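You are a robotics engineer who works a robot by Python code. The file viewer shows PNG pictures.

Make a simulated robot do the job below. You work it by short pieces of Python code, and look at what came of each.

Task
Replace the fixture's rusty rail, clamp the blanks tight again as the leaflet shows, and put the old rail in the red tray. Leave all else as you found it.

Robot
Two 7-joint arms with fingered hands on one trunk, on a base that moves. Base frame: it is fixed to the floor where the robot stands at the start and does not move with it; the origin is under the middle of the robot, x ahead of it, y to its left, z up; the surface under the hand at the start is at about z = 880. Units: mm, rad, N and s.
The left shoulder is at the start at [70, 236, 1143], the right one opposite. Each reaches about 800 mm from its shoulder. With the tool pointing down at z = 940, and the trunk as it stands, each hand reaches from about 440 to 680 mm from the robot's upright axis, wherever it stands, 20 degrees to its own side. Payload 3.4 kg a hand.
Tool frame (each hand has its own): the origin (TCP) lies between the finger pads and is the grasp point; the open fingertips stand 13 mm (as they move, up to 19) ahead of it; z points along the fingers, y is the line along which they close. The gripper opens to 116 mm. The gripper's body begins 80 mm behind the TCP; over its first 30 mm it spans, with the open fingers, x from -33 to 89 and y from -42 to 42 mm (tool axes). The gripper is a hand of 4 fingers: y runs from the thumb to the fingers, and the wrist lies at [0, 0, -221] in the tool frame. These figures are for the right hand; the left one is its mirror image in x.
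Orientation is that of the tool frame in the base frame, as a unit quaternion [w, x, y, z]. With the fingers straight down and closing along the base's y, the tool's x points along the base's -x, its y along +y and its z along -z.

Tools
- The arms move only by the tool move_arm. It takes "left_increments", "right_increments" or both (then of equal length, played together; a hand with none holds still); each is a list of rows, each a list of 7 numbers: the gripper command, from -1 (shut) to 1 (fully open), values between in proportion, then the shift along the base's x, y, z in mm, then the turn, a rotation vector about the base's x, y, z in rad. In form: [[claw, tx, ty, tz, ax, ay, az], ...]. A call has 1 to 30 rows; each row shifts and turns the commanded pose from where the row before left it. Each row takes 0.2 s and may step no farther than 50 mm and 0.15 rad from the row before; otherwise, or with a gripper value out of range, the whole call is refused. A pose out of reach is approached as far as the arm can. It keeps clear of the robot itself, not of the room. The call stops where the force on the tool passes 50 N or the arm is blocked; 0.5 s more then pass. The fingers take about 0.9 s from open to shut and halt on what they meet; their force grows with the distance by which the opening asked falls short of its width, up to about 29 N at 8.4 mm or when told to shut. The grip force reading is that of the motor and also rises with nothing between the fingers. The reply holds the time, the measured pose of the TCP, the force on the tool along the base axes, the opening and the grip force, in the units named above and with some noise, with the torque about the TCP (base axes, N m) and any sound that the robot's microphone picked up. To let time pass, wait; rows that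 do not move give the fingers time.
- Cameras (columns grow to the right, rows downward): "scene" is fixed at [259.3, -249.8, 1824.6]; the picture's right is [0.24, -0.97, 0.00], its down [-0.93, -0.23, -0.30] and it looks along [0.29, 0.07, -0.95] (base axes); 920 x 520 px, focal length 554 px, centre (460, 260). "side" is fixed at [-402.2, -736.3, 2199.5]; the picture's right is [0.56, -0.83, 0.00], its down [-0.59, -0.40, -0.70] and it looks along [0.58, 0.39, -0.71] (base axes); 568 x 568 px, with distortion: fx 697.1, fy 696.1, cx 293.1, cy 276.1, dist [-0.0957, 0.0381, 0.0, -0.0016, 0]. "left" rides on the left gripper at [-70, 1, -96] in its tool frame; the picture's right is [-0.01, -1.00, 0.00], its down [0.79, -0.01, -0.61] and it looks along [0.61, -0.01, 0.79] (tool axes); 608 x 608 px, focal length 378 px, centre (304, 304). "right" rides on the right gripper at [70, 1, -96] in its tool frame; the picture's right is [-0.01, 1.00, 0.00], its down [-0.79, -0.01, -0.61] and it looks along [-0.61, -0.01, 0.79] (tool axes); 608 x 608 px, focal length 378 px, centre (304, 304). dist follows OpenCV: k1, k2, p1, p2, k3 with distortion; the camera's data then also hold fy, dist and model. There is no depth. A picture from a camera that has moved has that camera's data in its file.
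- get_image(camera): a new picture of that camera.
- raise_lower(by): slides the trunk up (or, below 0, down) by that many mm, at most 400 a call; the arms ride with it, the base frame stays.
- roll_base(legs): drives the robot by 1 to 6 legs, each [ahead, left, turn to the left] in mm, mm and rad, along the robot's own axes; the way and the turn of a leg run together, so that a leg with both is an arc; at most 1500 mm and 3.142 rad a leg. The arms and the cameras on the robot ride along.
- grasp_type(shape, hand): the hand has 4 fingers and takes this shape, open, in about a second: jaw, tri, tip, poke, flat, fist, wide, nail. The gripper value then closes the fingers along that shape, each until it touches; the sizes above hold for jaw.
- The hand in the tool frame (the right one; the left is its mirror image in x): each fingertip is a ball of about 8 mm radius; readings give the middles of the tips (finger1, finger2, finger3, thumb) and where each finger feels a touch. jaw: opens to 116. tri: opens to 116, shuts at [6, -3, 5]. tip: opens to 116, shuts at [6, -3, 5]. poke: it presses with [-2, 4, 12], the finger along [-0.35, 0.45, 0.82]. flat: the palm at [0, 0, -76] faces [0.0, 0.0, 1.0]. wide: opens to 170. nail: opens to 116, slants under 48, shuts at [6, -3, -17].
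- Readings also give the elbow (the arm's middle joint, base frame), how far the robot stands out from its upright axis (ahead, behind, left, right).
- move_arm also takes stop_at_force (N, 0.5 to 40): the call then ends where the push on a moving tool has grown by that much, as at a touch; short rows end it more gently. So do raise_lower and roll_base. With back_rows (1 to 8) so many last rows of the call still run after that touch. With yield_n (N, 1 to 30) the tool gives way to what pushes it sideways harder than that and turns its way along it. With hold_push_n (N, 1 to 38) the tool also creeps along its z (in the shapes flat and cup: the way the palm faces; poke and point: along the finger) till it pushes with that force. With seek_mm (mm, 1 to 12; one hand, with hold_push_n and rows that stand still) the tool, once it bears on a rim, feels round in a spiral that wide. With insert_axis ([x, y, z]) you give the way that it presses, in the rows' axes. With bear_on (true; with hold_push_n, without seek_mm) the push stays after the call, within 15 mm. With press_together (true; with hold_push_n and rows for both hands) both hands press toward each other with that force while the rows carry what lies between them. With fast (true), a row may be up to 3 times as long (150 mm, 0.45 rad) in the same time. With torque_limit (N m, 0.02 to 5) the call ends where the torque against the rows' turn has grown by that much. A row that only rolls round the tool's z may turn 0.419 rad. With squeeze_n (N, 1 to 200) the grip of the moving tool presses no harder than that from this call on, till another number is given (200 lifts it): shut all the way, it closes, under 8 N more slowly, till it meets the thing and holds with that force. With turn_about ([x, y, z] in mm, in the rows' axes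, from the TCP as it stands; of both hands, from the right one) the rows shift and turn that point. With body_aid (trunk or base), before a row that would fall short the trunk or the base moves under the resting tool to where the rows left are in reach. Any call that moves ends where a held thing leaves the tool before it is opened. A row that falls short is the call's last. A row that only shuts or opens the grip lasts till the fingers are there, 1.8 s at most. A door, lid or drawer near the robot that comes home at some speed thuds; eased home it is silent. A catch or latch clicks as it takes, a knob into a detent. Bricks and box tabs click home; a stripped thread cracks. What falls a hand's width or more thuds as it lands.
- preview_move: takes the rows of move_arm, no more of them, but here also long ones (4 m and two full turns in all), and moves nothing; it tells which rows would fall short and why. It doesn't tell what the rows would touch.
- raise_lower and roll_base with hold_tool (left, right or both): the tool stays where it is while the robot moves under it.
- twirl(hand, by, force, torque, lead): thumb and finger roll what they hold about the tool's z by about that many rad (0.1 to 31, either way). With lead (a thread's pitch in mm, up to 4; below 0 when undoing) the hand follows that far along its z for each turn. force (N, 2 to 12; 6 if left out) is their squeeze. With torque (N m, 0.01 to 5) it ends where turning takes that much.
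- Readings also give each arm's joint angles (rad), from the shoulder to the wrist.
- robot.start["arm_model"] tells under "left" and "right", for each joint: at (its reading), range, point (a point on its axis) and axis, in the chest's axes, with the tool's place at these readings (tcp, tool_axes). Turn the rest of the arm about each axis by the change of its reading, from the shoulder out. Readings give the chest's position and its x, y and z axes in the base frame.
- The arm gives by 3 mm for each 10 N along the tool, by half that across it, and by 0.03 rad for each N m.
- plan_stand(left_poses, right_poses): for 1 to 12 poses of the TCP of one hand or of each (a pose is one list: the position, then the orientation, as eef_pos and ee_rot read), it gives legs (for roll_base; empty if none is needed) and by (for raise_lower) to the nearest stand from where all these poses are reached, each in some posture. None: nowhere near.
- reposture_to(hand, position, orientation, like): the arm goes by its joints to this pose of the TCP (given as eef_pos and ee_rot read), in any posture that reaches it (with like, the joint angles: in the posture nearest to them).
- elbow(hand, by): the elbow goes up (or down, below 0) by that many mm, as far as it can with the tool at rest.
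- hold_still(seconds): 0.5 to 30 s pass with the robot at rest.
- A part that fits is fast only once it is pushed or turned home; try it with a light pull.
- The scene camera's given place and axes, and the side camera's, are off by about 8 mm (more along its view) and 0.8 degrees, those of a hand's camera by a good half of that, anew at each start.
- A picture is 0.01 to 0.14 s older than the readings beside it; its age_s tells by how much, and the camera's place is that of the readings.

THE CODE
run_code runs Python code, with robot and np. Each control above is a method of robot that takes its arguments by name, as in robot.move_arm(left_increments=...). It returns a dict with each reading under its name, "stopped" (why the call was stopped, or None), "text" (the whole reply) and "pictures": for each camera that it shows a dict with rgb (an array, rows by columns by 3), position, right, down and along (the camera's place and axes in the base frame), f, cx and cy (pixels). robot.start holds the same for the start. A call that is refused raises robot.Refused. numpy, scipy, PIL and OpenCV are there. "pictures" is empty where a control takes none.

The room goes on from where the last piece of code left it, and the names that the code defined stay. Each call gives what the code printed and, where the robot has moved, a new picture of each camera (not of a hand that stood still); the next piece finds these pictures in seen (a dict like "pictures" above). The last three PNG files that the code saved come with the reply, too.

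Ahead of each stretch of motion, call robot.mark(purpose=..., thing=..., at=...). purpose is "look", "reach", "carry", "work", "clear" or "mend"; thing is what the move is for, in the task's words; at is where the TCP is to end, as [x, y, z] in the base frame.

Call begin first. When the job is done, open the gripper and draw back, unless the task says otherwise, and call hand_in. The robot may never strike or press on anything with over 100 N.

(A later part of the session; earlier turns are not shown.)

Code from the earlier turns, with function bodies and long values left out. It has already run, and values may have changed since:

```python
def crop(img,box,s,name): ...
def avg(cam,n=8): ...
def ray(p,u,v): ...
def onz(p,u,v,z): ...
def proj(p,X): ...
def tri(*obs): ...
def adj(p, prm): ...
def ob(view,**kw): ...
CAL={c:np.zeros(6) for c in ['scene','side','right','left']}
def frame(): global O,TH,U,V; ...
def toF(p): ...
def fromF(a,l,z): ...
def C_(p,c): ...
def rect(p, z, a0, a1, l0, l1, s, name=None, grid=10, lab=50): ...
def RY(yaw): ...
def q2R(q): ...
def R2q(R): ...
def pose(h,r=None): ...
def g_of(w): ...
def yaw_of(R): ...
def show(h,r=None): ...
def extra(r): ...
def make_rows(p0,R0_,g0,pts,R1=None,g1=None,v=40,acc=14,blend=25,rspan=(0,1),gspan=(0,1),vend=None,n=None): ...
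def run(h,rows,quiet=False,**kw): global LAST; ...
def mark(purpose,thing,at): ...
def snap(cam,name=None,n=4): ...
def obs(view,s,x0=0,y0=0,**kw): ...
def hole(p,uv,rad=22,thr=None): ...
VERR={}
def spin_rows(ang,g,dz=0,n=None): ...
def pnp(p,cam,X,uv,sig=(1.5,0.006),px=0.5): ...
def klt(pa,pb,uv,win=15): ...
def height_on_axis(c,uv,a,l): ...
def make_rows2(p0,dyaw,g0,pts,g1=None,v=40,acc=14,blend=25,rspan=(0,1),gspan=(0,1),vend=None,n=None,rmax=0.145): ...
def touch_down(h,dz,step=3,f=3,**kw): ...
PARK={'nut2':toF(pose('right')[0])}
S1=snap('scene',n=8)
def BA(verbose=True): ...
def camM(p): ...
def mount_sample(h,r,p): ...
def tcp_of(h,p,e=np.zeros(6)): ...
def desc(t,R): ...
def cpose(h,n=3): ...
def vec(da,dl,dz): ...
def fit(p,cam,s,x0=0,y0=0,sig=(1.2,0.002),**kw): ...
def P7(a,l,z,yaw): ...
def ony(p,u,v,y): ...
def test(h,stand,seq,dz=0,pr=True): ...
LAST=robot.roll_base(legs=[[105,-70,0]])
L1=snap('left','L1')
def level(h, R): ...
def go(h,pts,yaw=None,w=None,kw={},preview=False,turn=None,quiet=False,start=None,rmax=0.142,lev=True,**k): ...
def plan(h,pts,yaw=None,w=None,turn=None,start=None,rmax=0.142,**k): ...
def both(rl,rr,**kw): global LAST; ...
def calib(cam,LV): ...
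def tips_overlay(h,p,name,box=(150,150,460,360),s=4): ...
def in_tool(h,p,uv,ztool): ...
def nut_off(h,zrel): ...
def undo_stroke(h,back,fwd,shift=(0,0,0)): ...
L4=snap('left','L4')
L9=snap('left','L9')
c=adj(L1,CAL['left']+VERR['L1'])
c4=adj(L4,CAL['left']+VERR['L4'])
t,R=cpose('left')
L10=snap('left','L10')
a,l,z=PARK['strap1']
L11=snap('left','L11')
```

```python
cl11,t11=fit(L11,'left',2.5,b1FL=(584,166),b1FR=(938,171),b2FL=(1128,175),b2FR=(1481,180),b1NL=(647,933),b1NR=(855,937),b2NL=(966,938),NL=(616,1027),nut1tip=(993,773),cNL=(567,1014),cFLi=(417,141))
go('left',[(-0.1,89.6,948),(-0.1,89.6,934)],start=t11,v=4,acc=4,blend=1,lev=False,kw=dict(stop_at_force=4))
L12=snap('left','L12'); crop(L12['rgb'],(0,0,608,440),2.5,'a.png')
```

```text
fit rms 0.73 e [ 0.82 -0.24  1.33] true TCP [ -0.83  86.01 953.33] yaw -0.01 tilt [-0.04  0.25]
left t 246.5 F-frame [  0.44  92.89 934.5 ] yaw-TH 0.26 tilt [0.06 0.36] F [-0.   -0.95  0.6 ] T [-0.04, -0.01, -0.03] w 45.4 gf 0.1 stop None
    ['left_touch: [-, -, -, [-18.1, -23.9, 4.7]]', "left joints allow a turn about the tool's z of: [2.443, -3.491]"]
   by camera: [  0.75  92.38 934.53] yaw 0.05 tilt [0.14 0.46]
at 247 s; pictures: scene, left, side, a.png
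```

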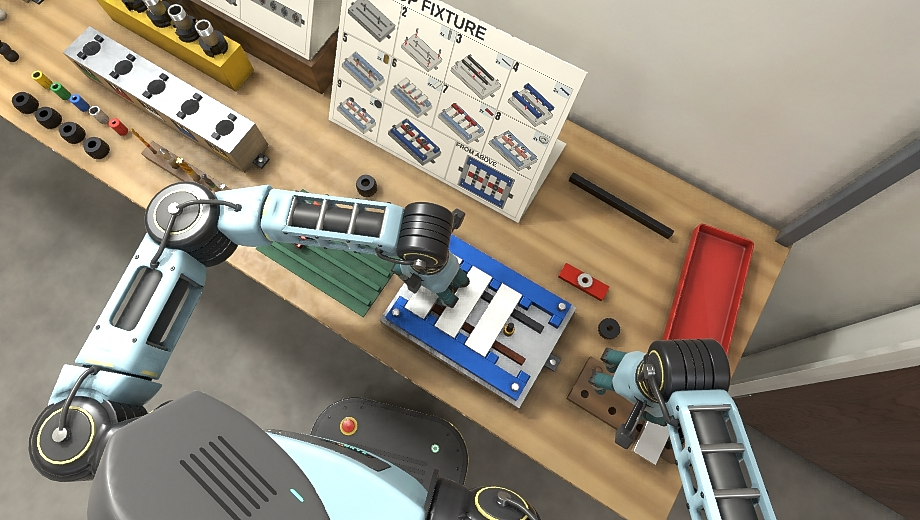

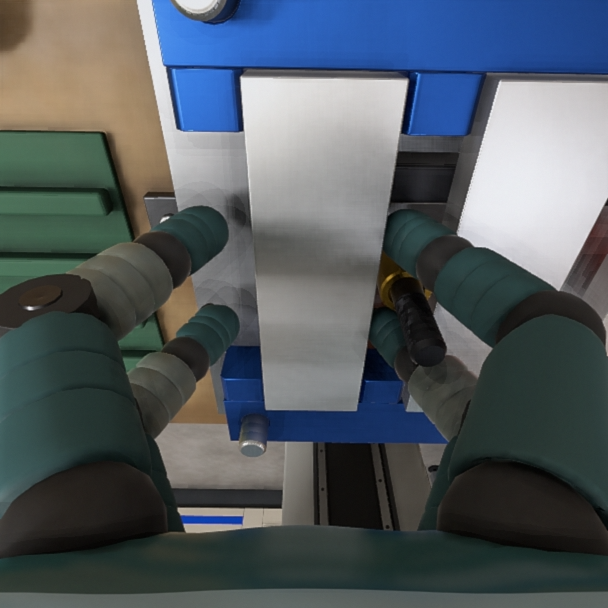

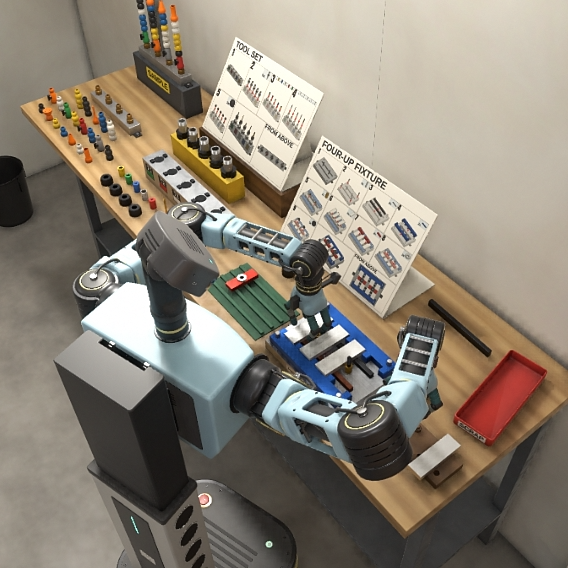

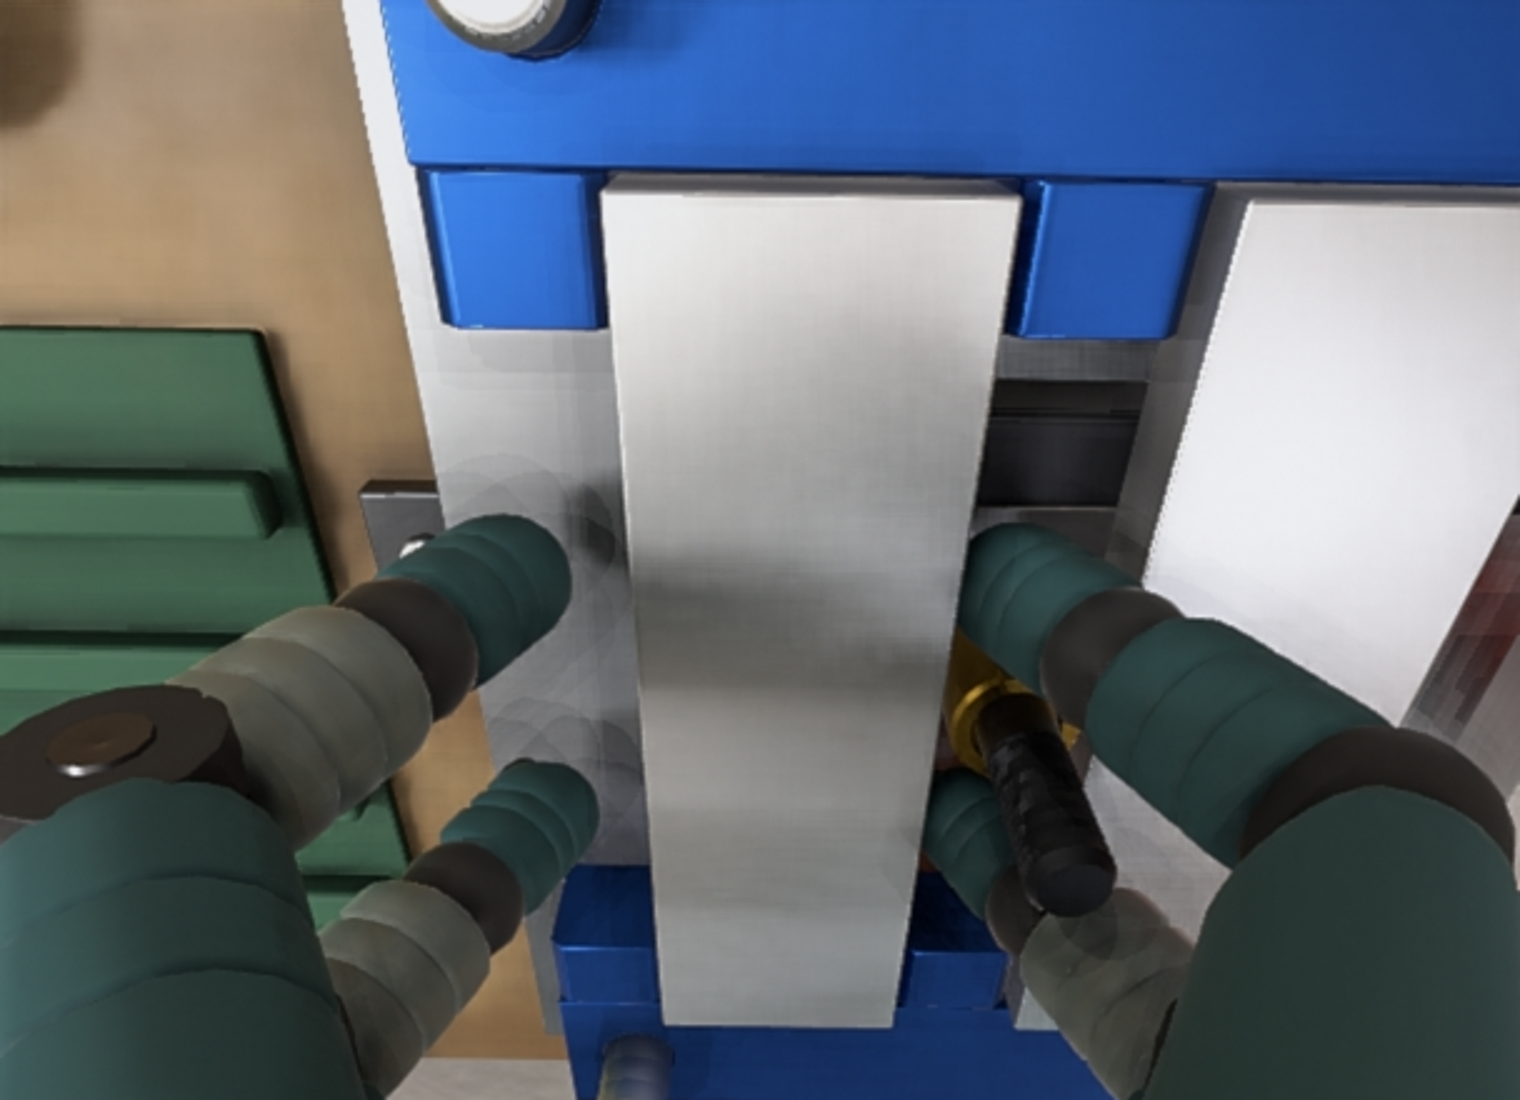

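```python
run('left',[[g_of(41)]+vec(0,-3.8,-0.8)+[0,0,0],[-1,0,0,0,0,0,0]],squeeze_n=22)
L13=snap('left','L13')
mark('carry','leftmost blank',(-35,275,906))
r=run('left',[[-1,0,0,z,0,0,0] for z in (2,4,6,8)],stop_at_force=14)
L14=snap('left','L14')
if not r['stopped'] and r['left_grip_width']>28:
    a,l,z=toF(cpose('left')[0])
    go('left',[(a,l,985),(-35,275,975),(-35,275,913)],yaw=0,v=40,acc=12,blend=[22,35])
    touch_down('left',12,step=2,f=4)
    t,R=cpose('left'); PARK['b1']=toF(t); print(desc(t,R))
```

```text
left t 247.4 F-frame [  1.12  89.22 932.3 ] yaw-TH 0.26 tilt [0.04 0.47] F [ 0.25 -0.13  0.4 ] T [0.07, -0.02, -0.01] w 37.7 gf 21.8 stop None
    ['left_touch: [[-18.5, 18.1, 2.6], [19.0, 17.8, 2.9], [18.9, -20.4, 4.9], [-18.0, -19.6, 2.7]]', "left joints allow a turn about the tool's z of: [2.443, -3.491]"]
left t 249.0 F-frame [  1.25  89.15 951.9 ] yaw-TH -0.33 tilt [-0.07  0.45] F [ 0.76  0.25 -1.6 ] T [0.03, 0.01, 0.0] w 37.7 gf 22.2 stop None
    ['left_touch: [[-19.0, 17.6, 3.3], [18.7, 18.1, 3.7], [19.1, -20.0, 4.1], [-17.6, -19.9, 3.0]]', "left joints allow a turn about the tool's z of: [2.443, -3.316]"]
left t 251.4 F-frame [-34.06 273.66 911.8 ] yaw-TH 0.15 tilt [0.09 0.13] F [-0.57 -0.5  -2.  ] T [0.02, -0.01, -0.01] w 37.7 gf 22.3 stop None
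    ['left_touch: [[-18.9, 18.2, 2.6], [18.8, 17.6, 3.1], [18.4, -19.8, 4.0], [-17.5, -19.5, 2.8]]', "left joints allow a turn about the tool's z of: [2.269, -3.665]"]
   by camera: [-34.91 273.1  911.45] yaw 0.10 tilt [ 0.12 -0.06]
left t 253.2 F-frame [-34.63 273.78 905.2 ] yaw-TH 0.15 tilt [0.09 0.13] F [ 0.13 -0.06 -0.7 ] T [-0.02, 0.06, 0.03] w 37.7 gf 22.2 stop stopped in row 6 (left hand): the force on the tool changed by as much as was asked; the commanded pose now lies on the row's line, as far along as the tool got
    ['left_touch: [[-18.8, 17.9, 3.0], [18.6, 18.1, 2.2], [19.2, -19.8, 4.1], [-18.6, -19.6, 3.0]]', "left joints allow a turn about the tool's z of: [2.269, -3.665]", "stopped in row 6 (left hand): the force on the tool changed by as much as was asked; the commanded pose now lies on the row's line, as far along as the tool got"]
[-34.54 275.15 904.28] yaw 0.03 tilt [ 0.1  -0.04]
at 253 s; pictures: scene, left, side
```

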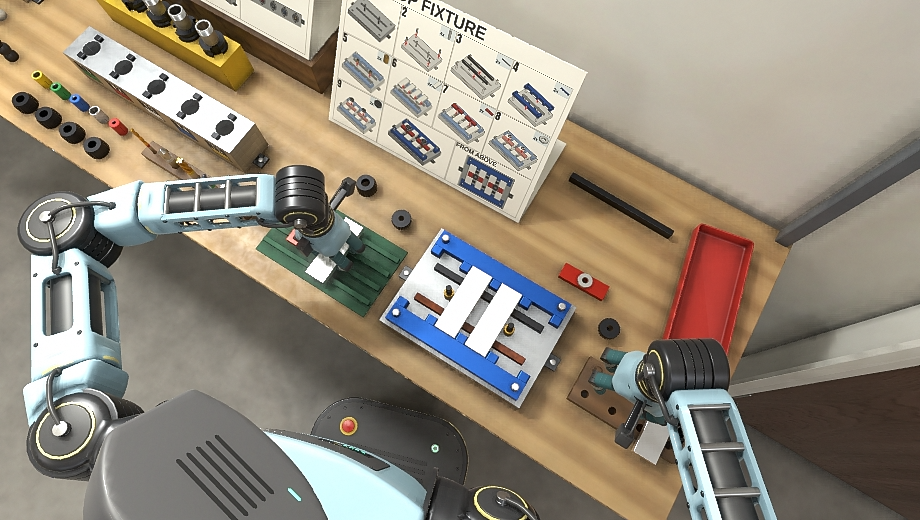

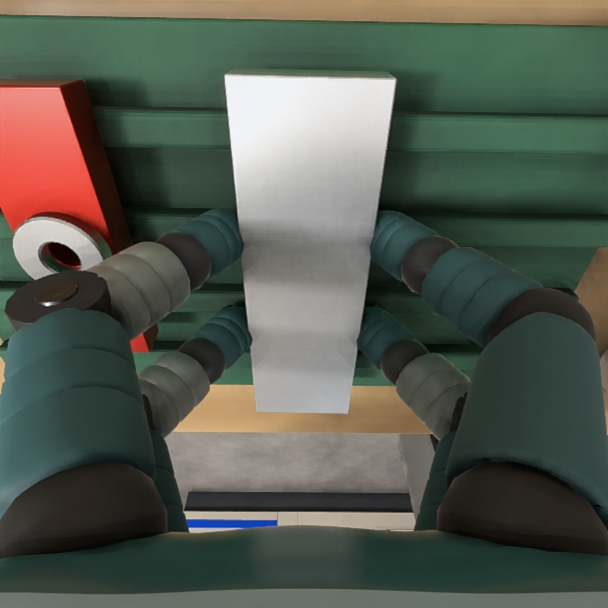

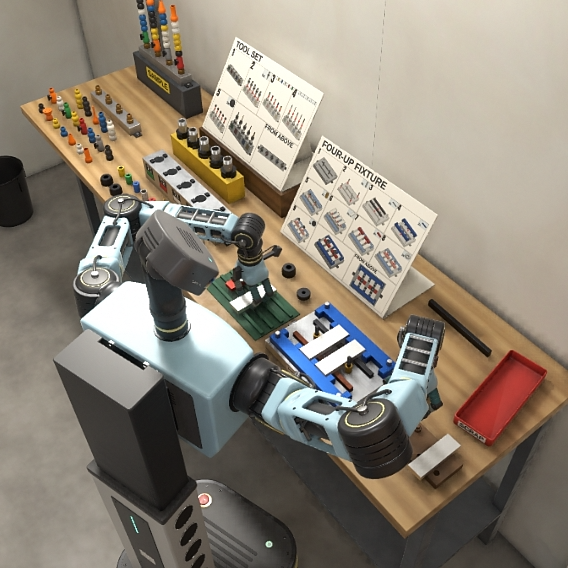

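```python
mark('clear','leftmost blank',(-35,275,960))
run('left',[[g_of(48),0,0,0,0,0,0]],quiet=True)
a,l,z=PARK['b1']
mark('reach','second blank',(0,31,934))
go('left',[(a,l,990),(0,32,1003),(0,32,950)],yaw=0,w=46,blend=[45,22])
L15=snap('left','L15'); crop(L15['rgb'],(0,0,608,440),2.5,'a.png'); print(LAST['left_fingertips'],LAST['left_joint angles'])
```

```text
left t 257.3 F-frame [ -0.22  30.88 950.3 ] yaw-TH 0.15 tilt [0.19 0.26] F [1.42 0.47 0.1 ] T [0.02, 0.05, 0.02] w 46.3 gf 0.1 stop None
    ["left joints allow a turn about the tool's z of: [2.618, -3.316]"]
   by camera: [ -0.43  30.2  950.21] yaw 0.05 tilt [ 0.07 -0.  ]
[[-18.3, 31.2, 4.8], [19.1, 31.4, 4.5], [18.7, -30.8, 3.9], [-17.2, -31.2, 5.4]] [1.587, -0.138, -1.506, 1.386, -1.573, 1.634, -0.361]
at 257 s; pictures: scene, left, side, a.png
```

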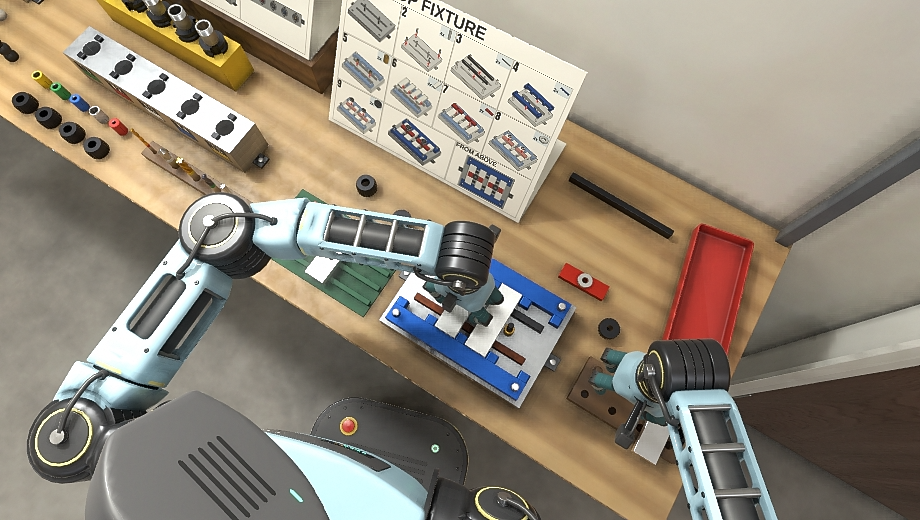

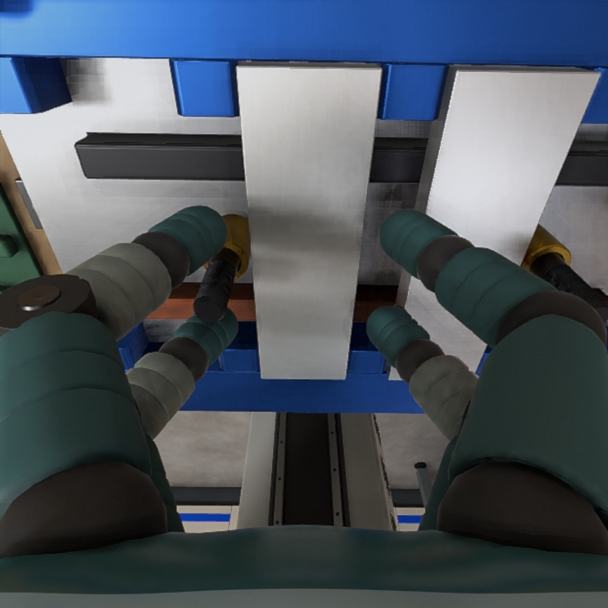

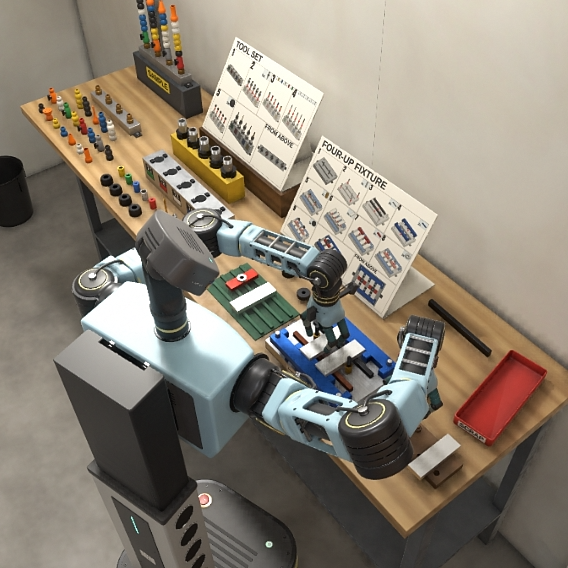

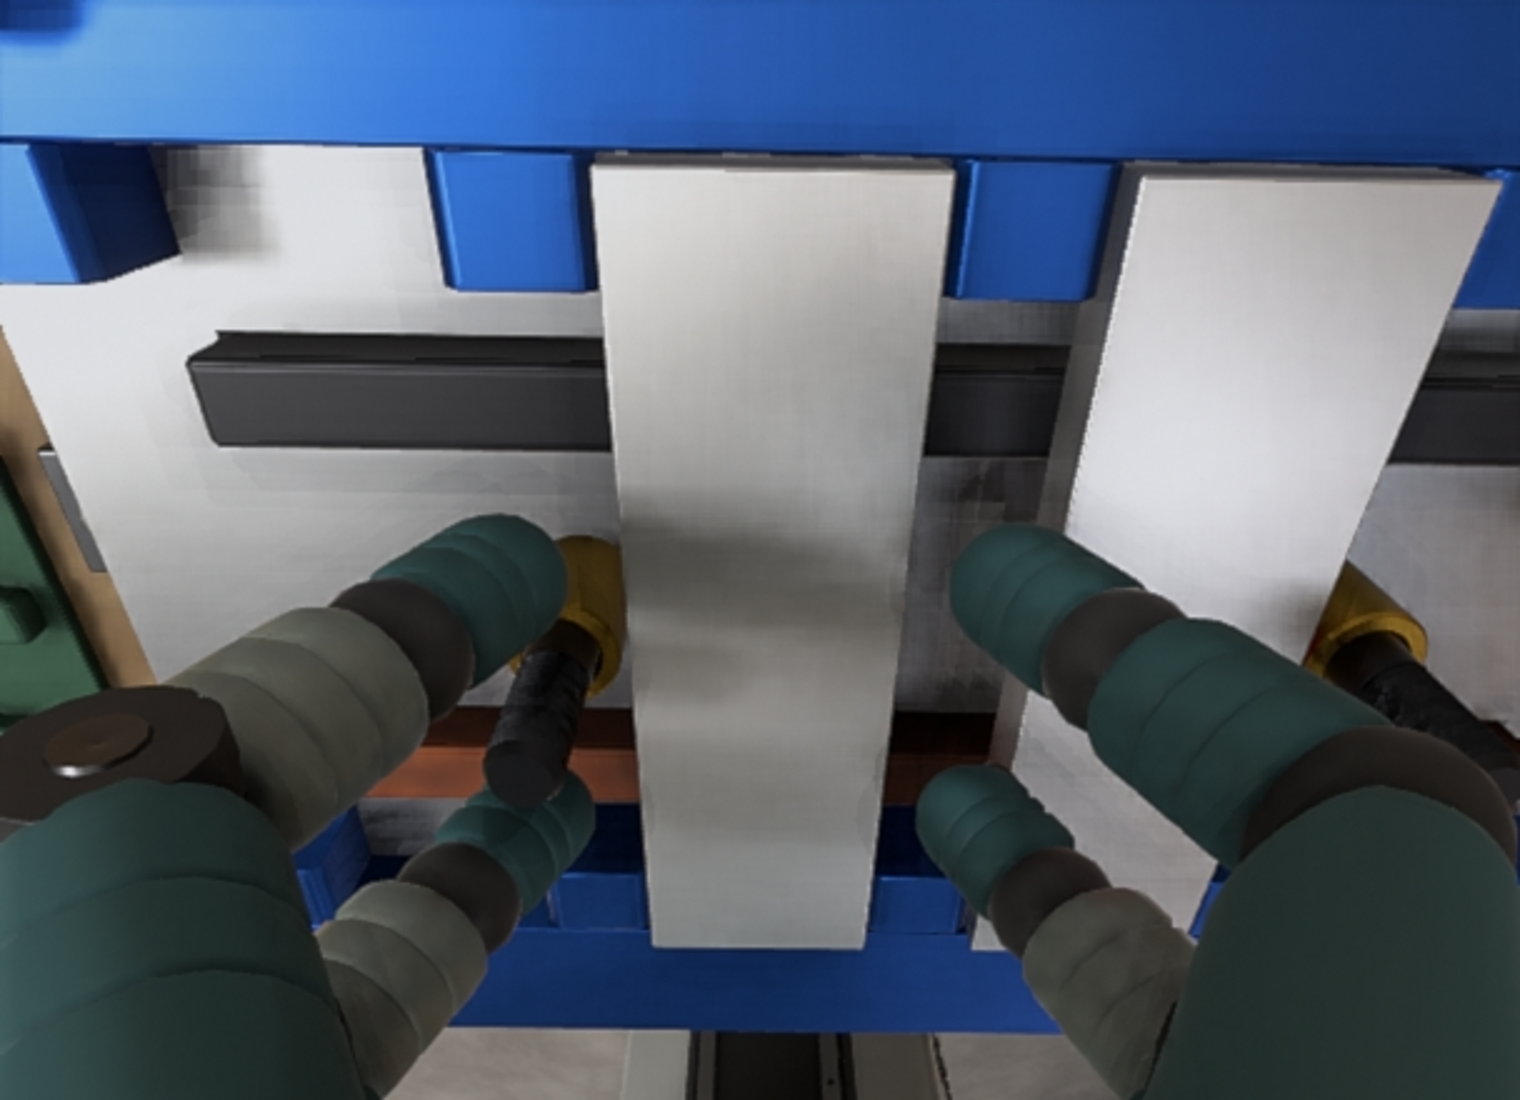

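```python
cl15,t15=fit(L15,'left',2.5,b2FL=(593,167),b2FR=(952,172),b3FL=(1141,179),b3FR=(1500,182),b2NL=(653,946),b2NR=(863,949),b3NL=(973,949),nut1tip=(523,778))
r=go('left',[(-0.1,31.0,946),(-0.1,31.0,933.6)],start=t15,v=4,acc=4,blend=1,lev=False,kw=dict(stop_at_force=4))
L16=snap('left','L16')
def blank_u(p,row,u0,u1):
    # edges of the bright blank along one picture row
    g=p['rgb'][row-2:row+3].astype(float).mean((0,2)); d=np.gradient(g)
    i=u0-25+np.argmax(np.abs(d[u0-25:u0+25])); j=u1-25+np.argmax(np.abs(d[u1-25:u1+25])); return i+.5,j+.5
print(blank_u(L16,100,235,395),blank_u(L13,100,230,392))
crop(L16['rgb'],(0,0,608,440),2.5,'a.png')
```

```text
fit rms 0.47 e [ 0.79  1.25 -0.4 ] true TCP [ -0.85  29.29 951.05] yaw -0.04 tilt [ 0.27 -0.13]
left t 258.8 F-frame [  2.22  32.73 933.3 ] yaw-TH 0.15 tilt [0.21 0.15] F [0.16 1.42 0.4 ] T [0.01, 0.0, 0.01] w 46.2 gf 0.1 stop None
    ['left_touch: [-, -, [19.2, -42.4, -2.3], [-18.4, -41.4, -2.1]]', "left joints allow a turn about the tool's z of: [2.618, -3.316]"]
   by camera: [ -0.16  33.91 934.16] yaw 0.02 tilt [0.11 0.08]
(np.float64(237.5), np.float64(402.5)) (np.float64(226.5), np.float64(392.5))
at 259 s; pictures: scene, left, side, a.png
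```

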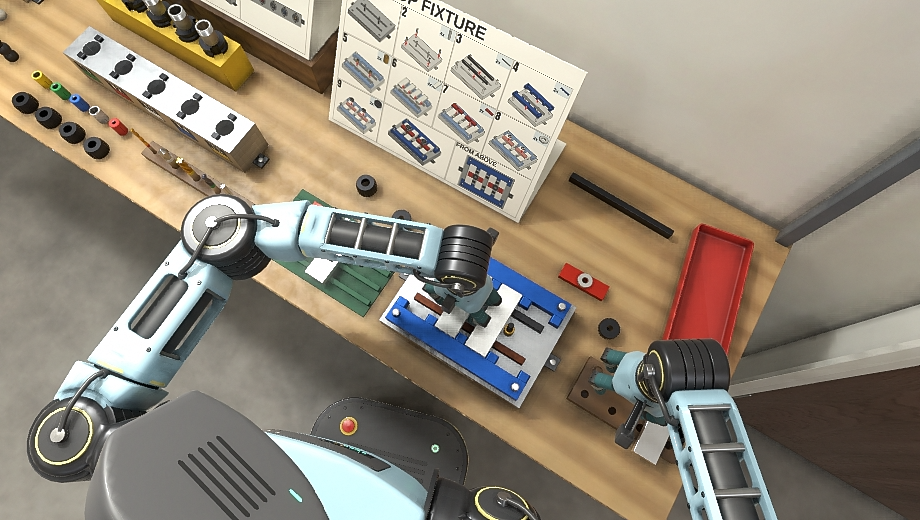

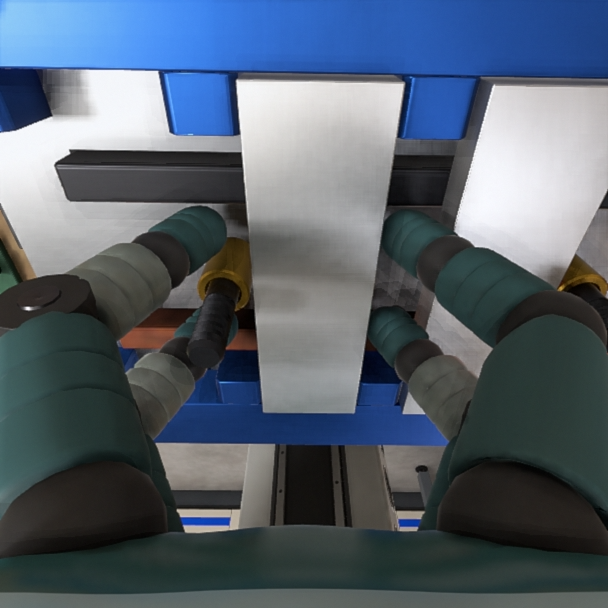

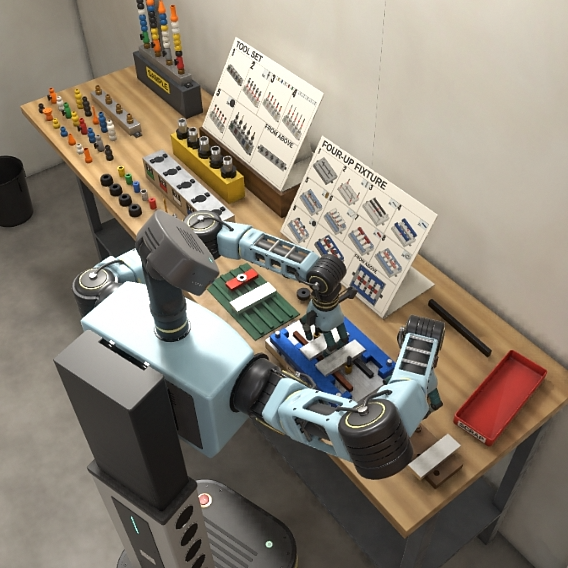

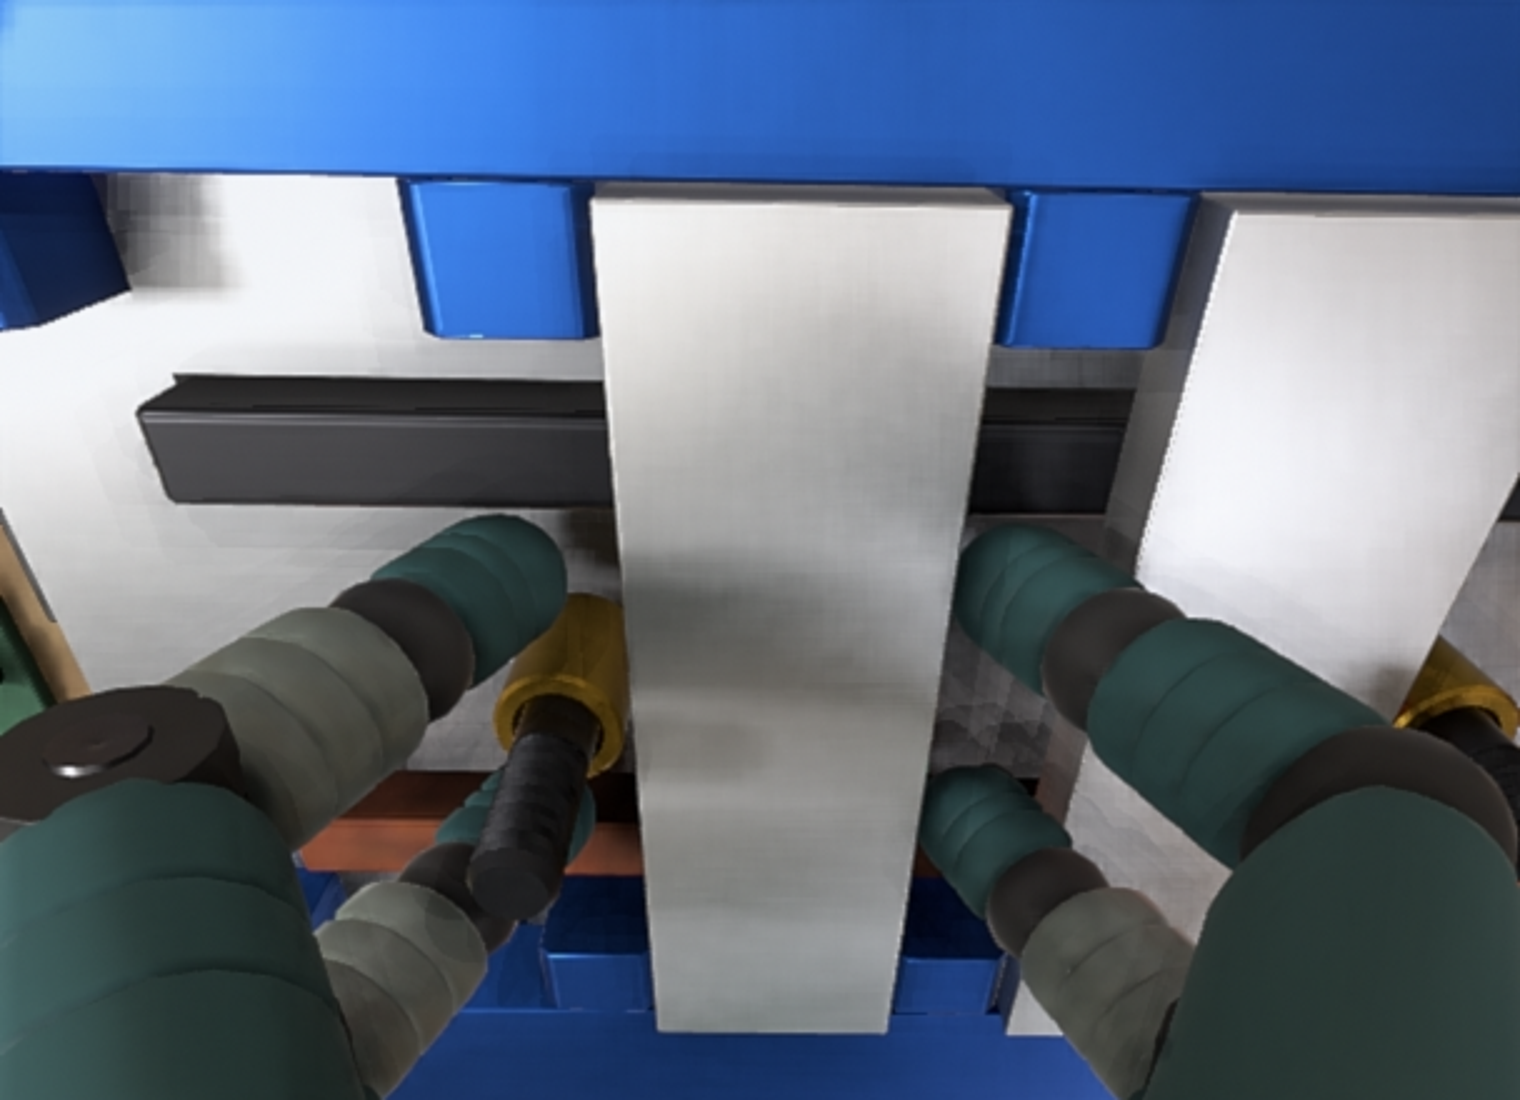

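```python
run('left',[[g_of(41)]+vec(-0.8,-2.6,-0.3)+[0,0,0],[-1,0,0,0,0,0,0]],squeeze_n=22)
L17=snap('left','L17')
mark('carry','second blank',(-35,205,905))
r=run('left',[[-1,0,0,z,0,0,0] for z in (2,4,6,8)],stop_at_force=14)
L18=snap('left','L18')
if not r['stopped'] and r['left_grip_width']>28:
    a,l,z=toF(cpose('left')[0])
    go('left',[(a,l,995),(-35,205,990),(-35,205,911)],yaw=0,v=40,acc=12,blend=[14,35])
    touch_down('left',12,step=2,f=4)
    t,R=cpose('left'); PARK['b2']=toF(t); print(desc(t,R))
```

```text
left t 259.5 F-frame [  0.79  31.31 932.  ] yaw-TH 0.15 tilt [0.08 0.24] F [ 0.44 -0.7  -0.3 ] T [0.03, 0.03, 0.0] w 37.6 gf 22.4 stop None
    ['left_touch: [[-19.3, 17.8, 3.6], [19.4, 18.1, 2.7], [19.3, -20.0, 3.8], [-18.3, -19.7, 3.1]]', "left joints allow a turn about the tool's z of: [2.618, -3.316]"]
left t 261.0 F-frame [ -0.83  29.52 951.7 ] yaw-TH 0.15 tilt [0.19 0.26] F [-0.31  0.63 -2.1 ] T [0.02, 0.01, 0.0] w 37.5 gf 21.7 stop None
    ['left_touch: [[-18.6, 18.2, 2.6], [18.3, 19.3, 3.2], [19.2, -20.2, 4.4], [-17.5, -19.8, 2.4]]', "left joints allow a turn about the tool's z of: [2.618, -3.316]"]
left t 263.6 F-frame [-35.06 206.27 912.  ] yaw-TH 0.15 tilt [0.08 0.24] F [-0.25 -0.19 -1.4 ] T [0.02, 0.0, 0.01] w 37.5 gf 22.0 stop None
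    ['left_touch: [[-19.4, 17.9, 2.9], [18.7, 18.7, 3.7], [19.0, -20.2, 4.5], [-17.9, -20.5, 3.2]]', "left joints allow a turn about the tool's z of: [2.443, -3.491]"]
   by camera: [-35.37 208.32 912.65] yaw 0.10 tilt [0.04 0.04]
left t 265.4 F-frame [-34.61 206.84 904.3 ] yaw-TH 0.15 tilt [0.08 0.24] F [ 0.32  0.95 -0.4 ] T [-0.03, -0.01, -0.04] w 37.5 gf 22.2 stop stopped in row 6 (left hand): the force on the tool changed by as much as was asked; the commanded pose now lies on the row's line, as far along as the tool got
    ['left_touch: [[-18.8, 17.4, 3.2], [19.3, 19.0, 2.7], [18.0, -20.7, 3.8], [-19.1, -20.0, 2.6]]', "left joints allow a turn about the tool's z of: [2.443, -3.491]", "stopped in row 6 (left hand): the force on the tool changed by as much as was asked; the commanded pose now lies on the row's line, as far along as the tool got"]
[-36.17 206.87 904.75] yaw 0.10 tilt [0.04 0.02]
at 265 s; pictures: scene, left, side
```

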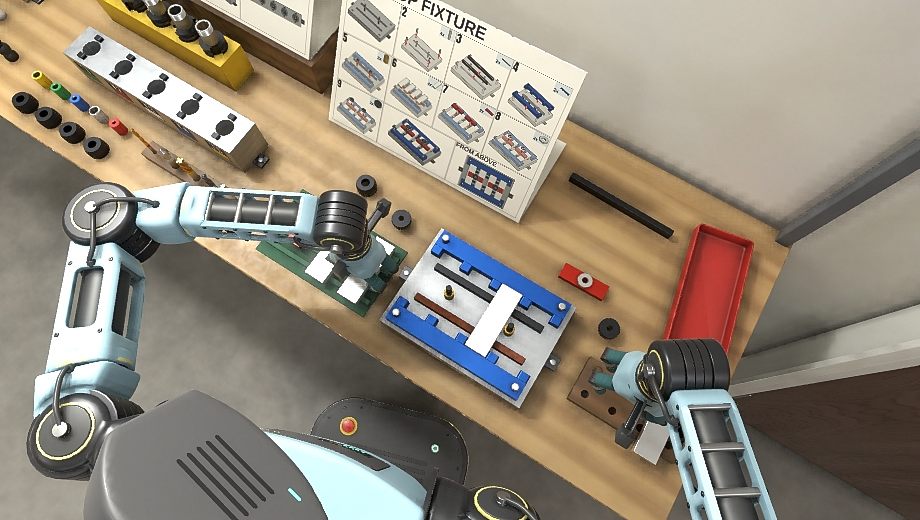

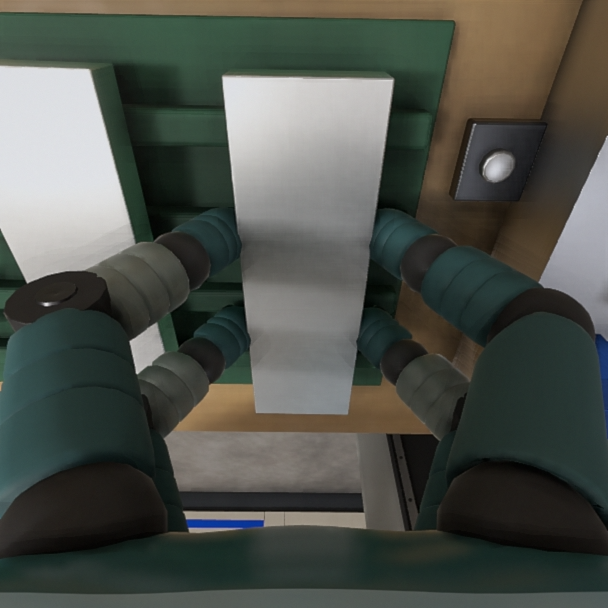

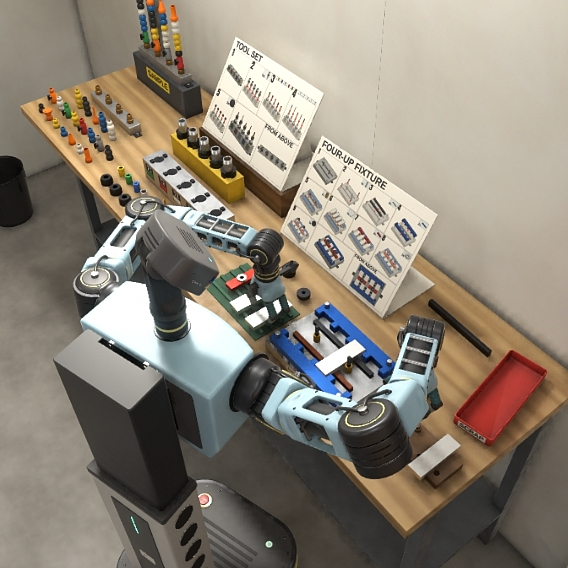

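```python
a,l,z=PARK['b2']
pts=[(a,l,992),(0,-29,1005),(0,-29,950)]
rows=go('left',pts+[(0,-29,930)],yaw=0,w=50,blend=[45,22,1],preview=True)
if 'every row' in robot.preview_move(left_increments=rows)['text']:
    mark('clear','second blank',(-35,205,960))
    run('left',[[g_of(48),0,0,0,0,0,0]],quiet=True)
    mark('reach','third blank',(0,-29,933))
    go('left',pts,yaw=0,w=50,blend=[45,22])
    L19=snap('left','L19'); crop(L19['rgb'],(0,0,608,440),2.5,'a.png'); print(LAST['left_joint angles'])
```

```text
13 every row is in reach
left fingertips at the last pose, as now bent (base frame): [[495.0, -244.0, 926.0], [459.0, -232.0, 926.0], [444.0, -277.0, 926.0], [480.0, -290.0, 926.0]]
left t 269.3 F-frame [  0.83 -30.57 948.7 ] yaw-TH 0.15 tilt [0.08 0.24] F [ 0.51  0.06 -0.1 ] T [-0.01, 0.01, 0.0] w 49.6 gf 0.0 stop None
    ["left joints allow a turn about the tool's z of: [2.618, -3.316]"]
   by camera: [ -0.24 -30.83 948.62] yaw -0.02 tilt [0.15 0.14]
[1.604, -0.367, -1.522, 1.145, -1.562, 1.618, -0.372]
at 269 s; pictures: scene, left, side, a.png
```

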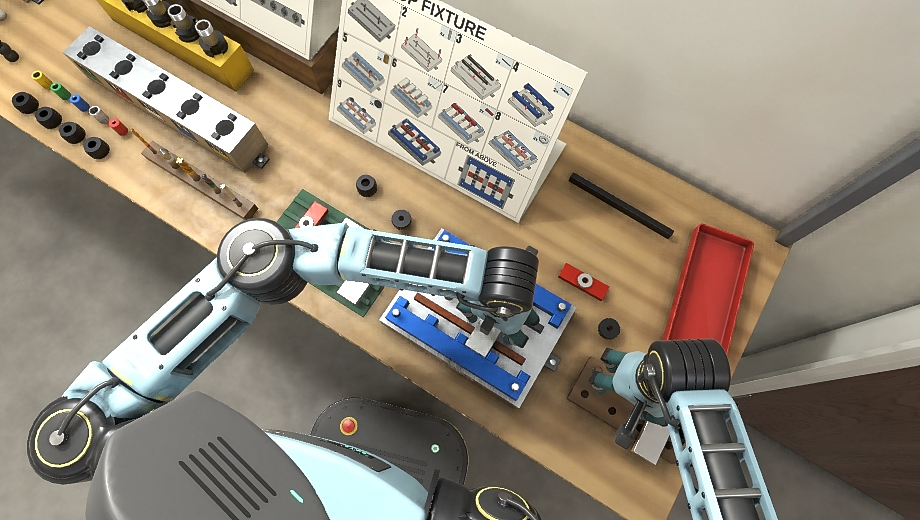

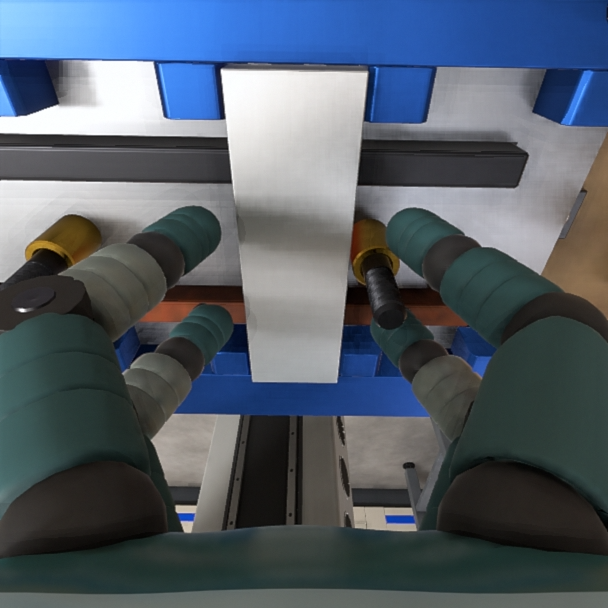

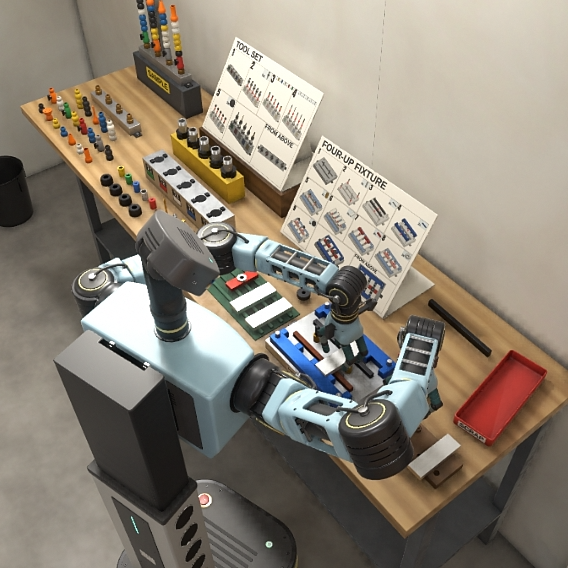

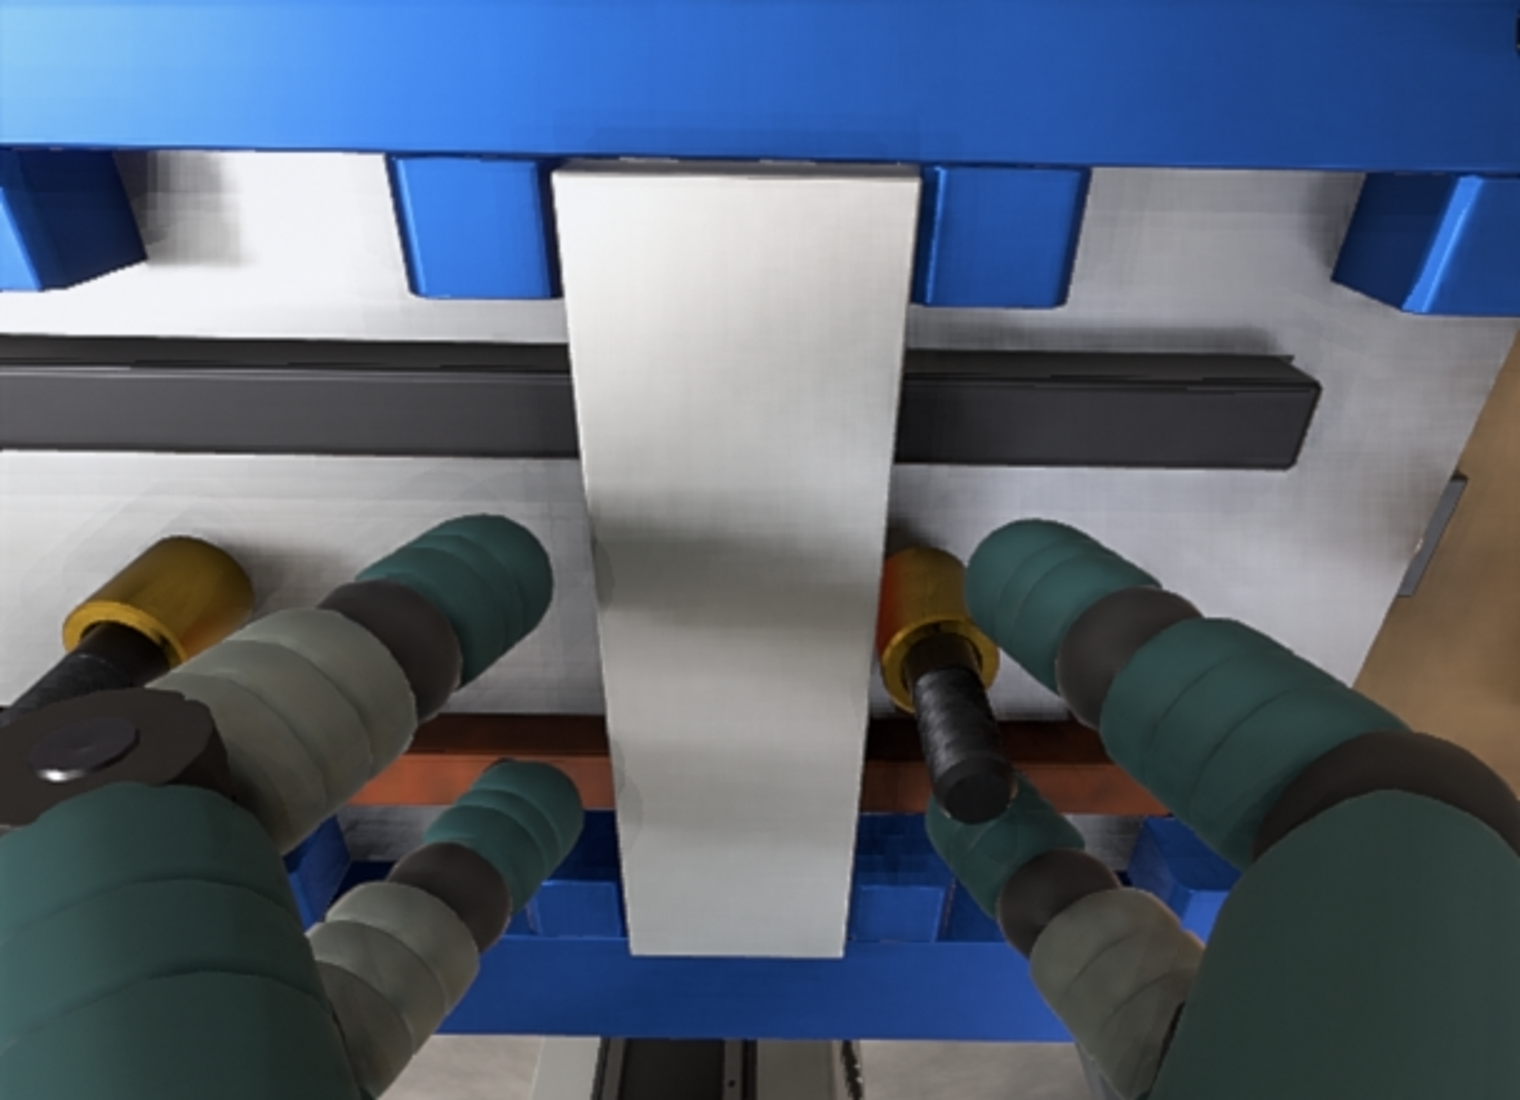

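```python
cl19,t19=fit(L19,'left',2.5,b3FL=(552,174),b3FR=(920,179),b3NL=(631,954),b3NR=(842,957),nut2tip=(974,791))
print('rail far ends',toF(onz(cl19,1321/2.5,386/2.5,916)),toF(onz(cl19,1290/2.5,468/2.5,916)),toF(onz(cl15,187/2.5,363/2.5,916)),toF(onz(cl15,218/2.5,445/2.5,916)))
for z in (905,906,907,908): print(z,toF(onz(cl19,1294/2.5,356/2.5,z)),toF(onz(cl15,216/2.5,331/2.5,z)),toF(onz(cl19,1060/2.5,720/2.5,z)))
a,l,z=toF(t19[0]); print(a,l,z)
r=go('left',[(a-0.3,l+0.6*(-29-l),933)],start=t19,w=46,v=5,acc=5,lev=False,kw=dict(stop_at_force=4))
L20=snap('left','L20'); u=blank_u(L20,100,228,392); print(u)
dl=-(np.mean(u)-308)*0.232; print('dl',dl)
run('left',[[g_of(41)]+vec(0,dl,0)+[0,0,0],[-1,0,0,0,0,0,0]],squeeze_n=24)
L21=snap('left','L21')
mark('carry','third blank',(-50,240,1000))
r=run('left',[[-1,0,0,z,0,0,0] for z in (2,4,6,8)],stop_at_force=14)
L22=snap('left','L22'); crop(L21['rgb'],(0,0,608,440),2.5,'a.png')
```

```text
fit rms 0.46 e [ 1.66  0.64 -0.29] true TCP [ -0.5  -32.58 949.19] yaw -0.00 tilt [0.17 0.1 ]
rail far ends [  35.42 -106.44  916.  ] [  24.32 -106.23  916.  ] [ 35.4  106.46 916.  ] [ 24.45 105.96 916.  ]
905 [  36.48 -107.39  905.  ] [ 36.92 107.14 905.  ] [-26.57 -87.17 905.  ]
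906 [  36.72 -106.85  906.  ] [ 37.15 106.61 906.  ] [-25.88 -86.78 906.  ]
907 [  36.96 -106.32  907.  ] [ 37.38 106.07 907.  ] [-25.2  -86.39 907.  ]
908 [  37.2  -105.79  908.  ] [ 37.61 105.54 908.  ] [-24.51 -85.99 908.  ]
-0.5043914440303793 -32.57811741221792 949.1927326428244
left t 270.7 F-frame [  1.03 -27.66 933.6 ] yaw-TH 0.15 tilt [0.08 0.24] F [-0.95 -0.63 -0.7 ] T [-0.02, 0.01, 0.03] w 47.2 gf 0.0 stop None
    ["left joints allow a turn about the tool's z of: [2.618, -3.316]"]
   by camera: [ -0.19 -28.51 933.22] yaw -0.06 tilt [0.15 0.04]
(np.float64(223.5), np.float64(386.5))
dl 0.6960000000000001
left t 272.0 F-frame [ -0.27 -27.56 933.3 ] yaw-TH 0.15 tilt [0.08 0.24] F [-0.   -0.63  0.9 ] T [0.02, -0.01, 0.02] w 35.2 gf 24.1 stop None
    ['left_touch: [[-19.4, 18.9, 4.3], [19.2, 19.3, 4.1], [19.1, -18.5, 4.3], [-18.7, -19.4, 4.0]]', "left joints allow a turn about the tool's z of: [2.618, -3.316]"]
left t 273.5 F-frame [  0.45 -29.43 952.4 ] yaw-TH 0.15 tilt [0.08 0.24] F [-0.25 -0.19 -0.4 ] T [0.01, -0.01, -0.03] w 35.2 gf 24.3 stop None
    ['left_touch: [[-19.3, 19.2, 3.8], [18.0, 18.2, 4.1], [17.8, -18.1, 3.9], [-18.4, -19.5, 4.3]]', "left joints allow a turn about the tool's z of: [2.618, -3.316]"]
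at 273 s; pictures: scene, left, side, a.png
```

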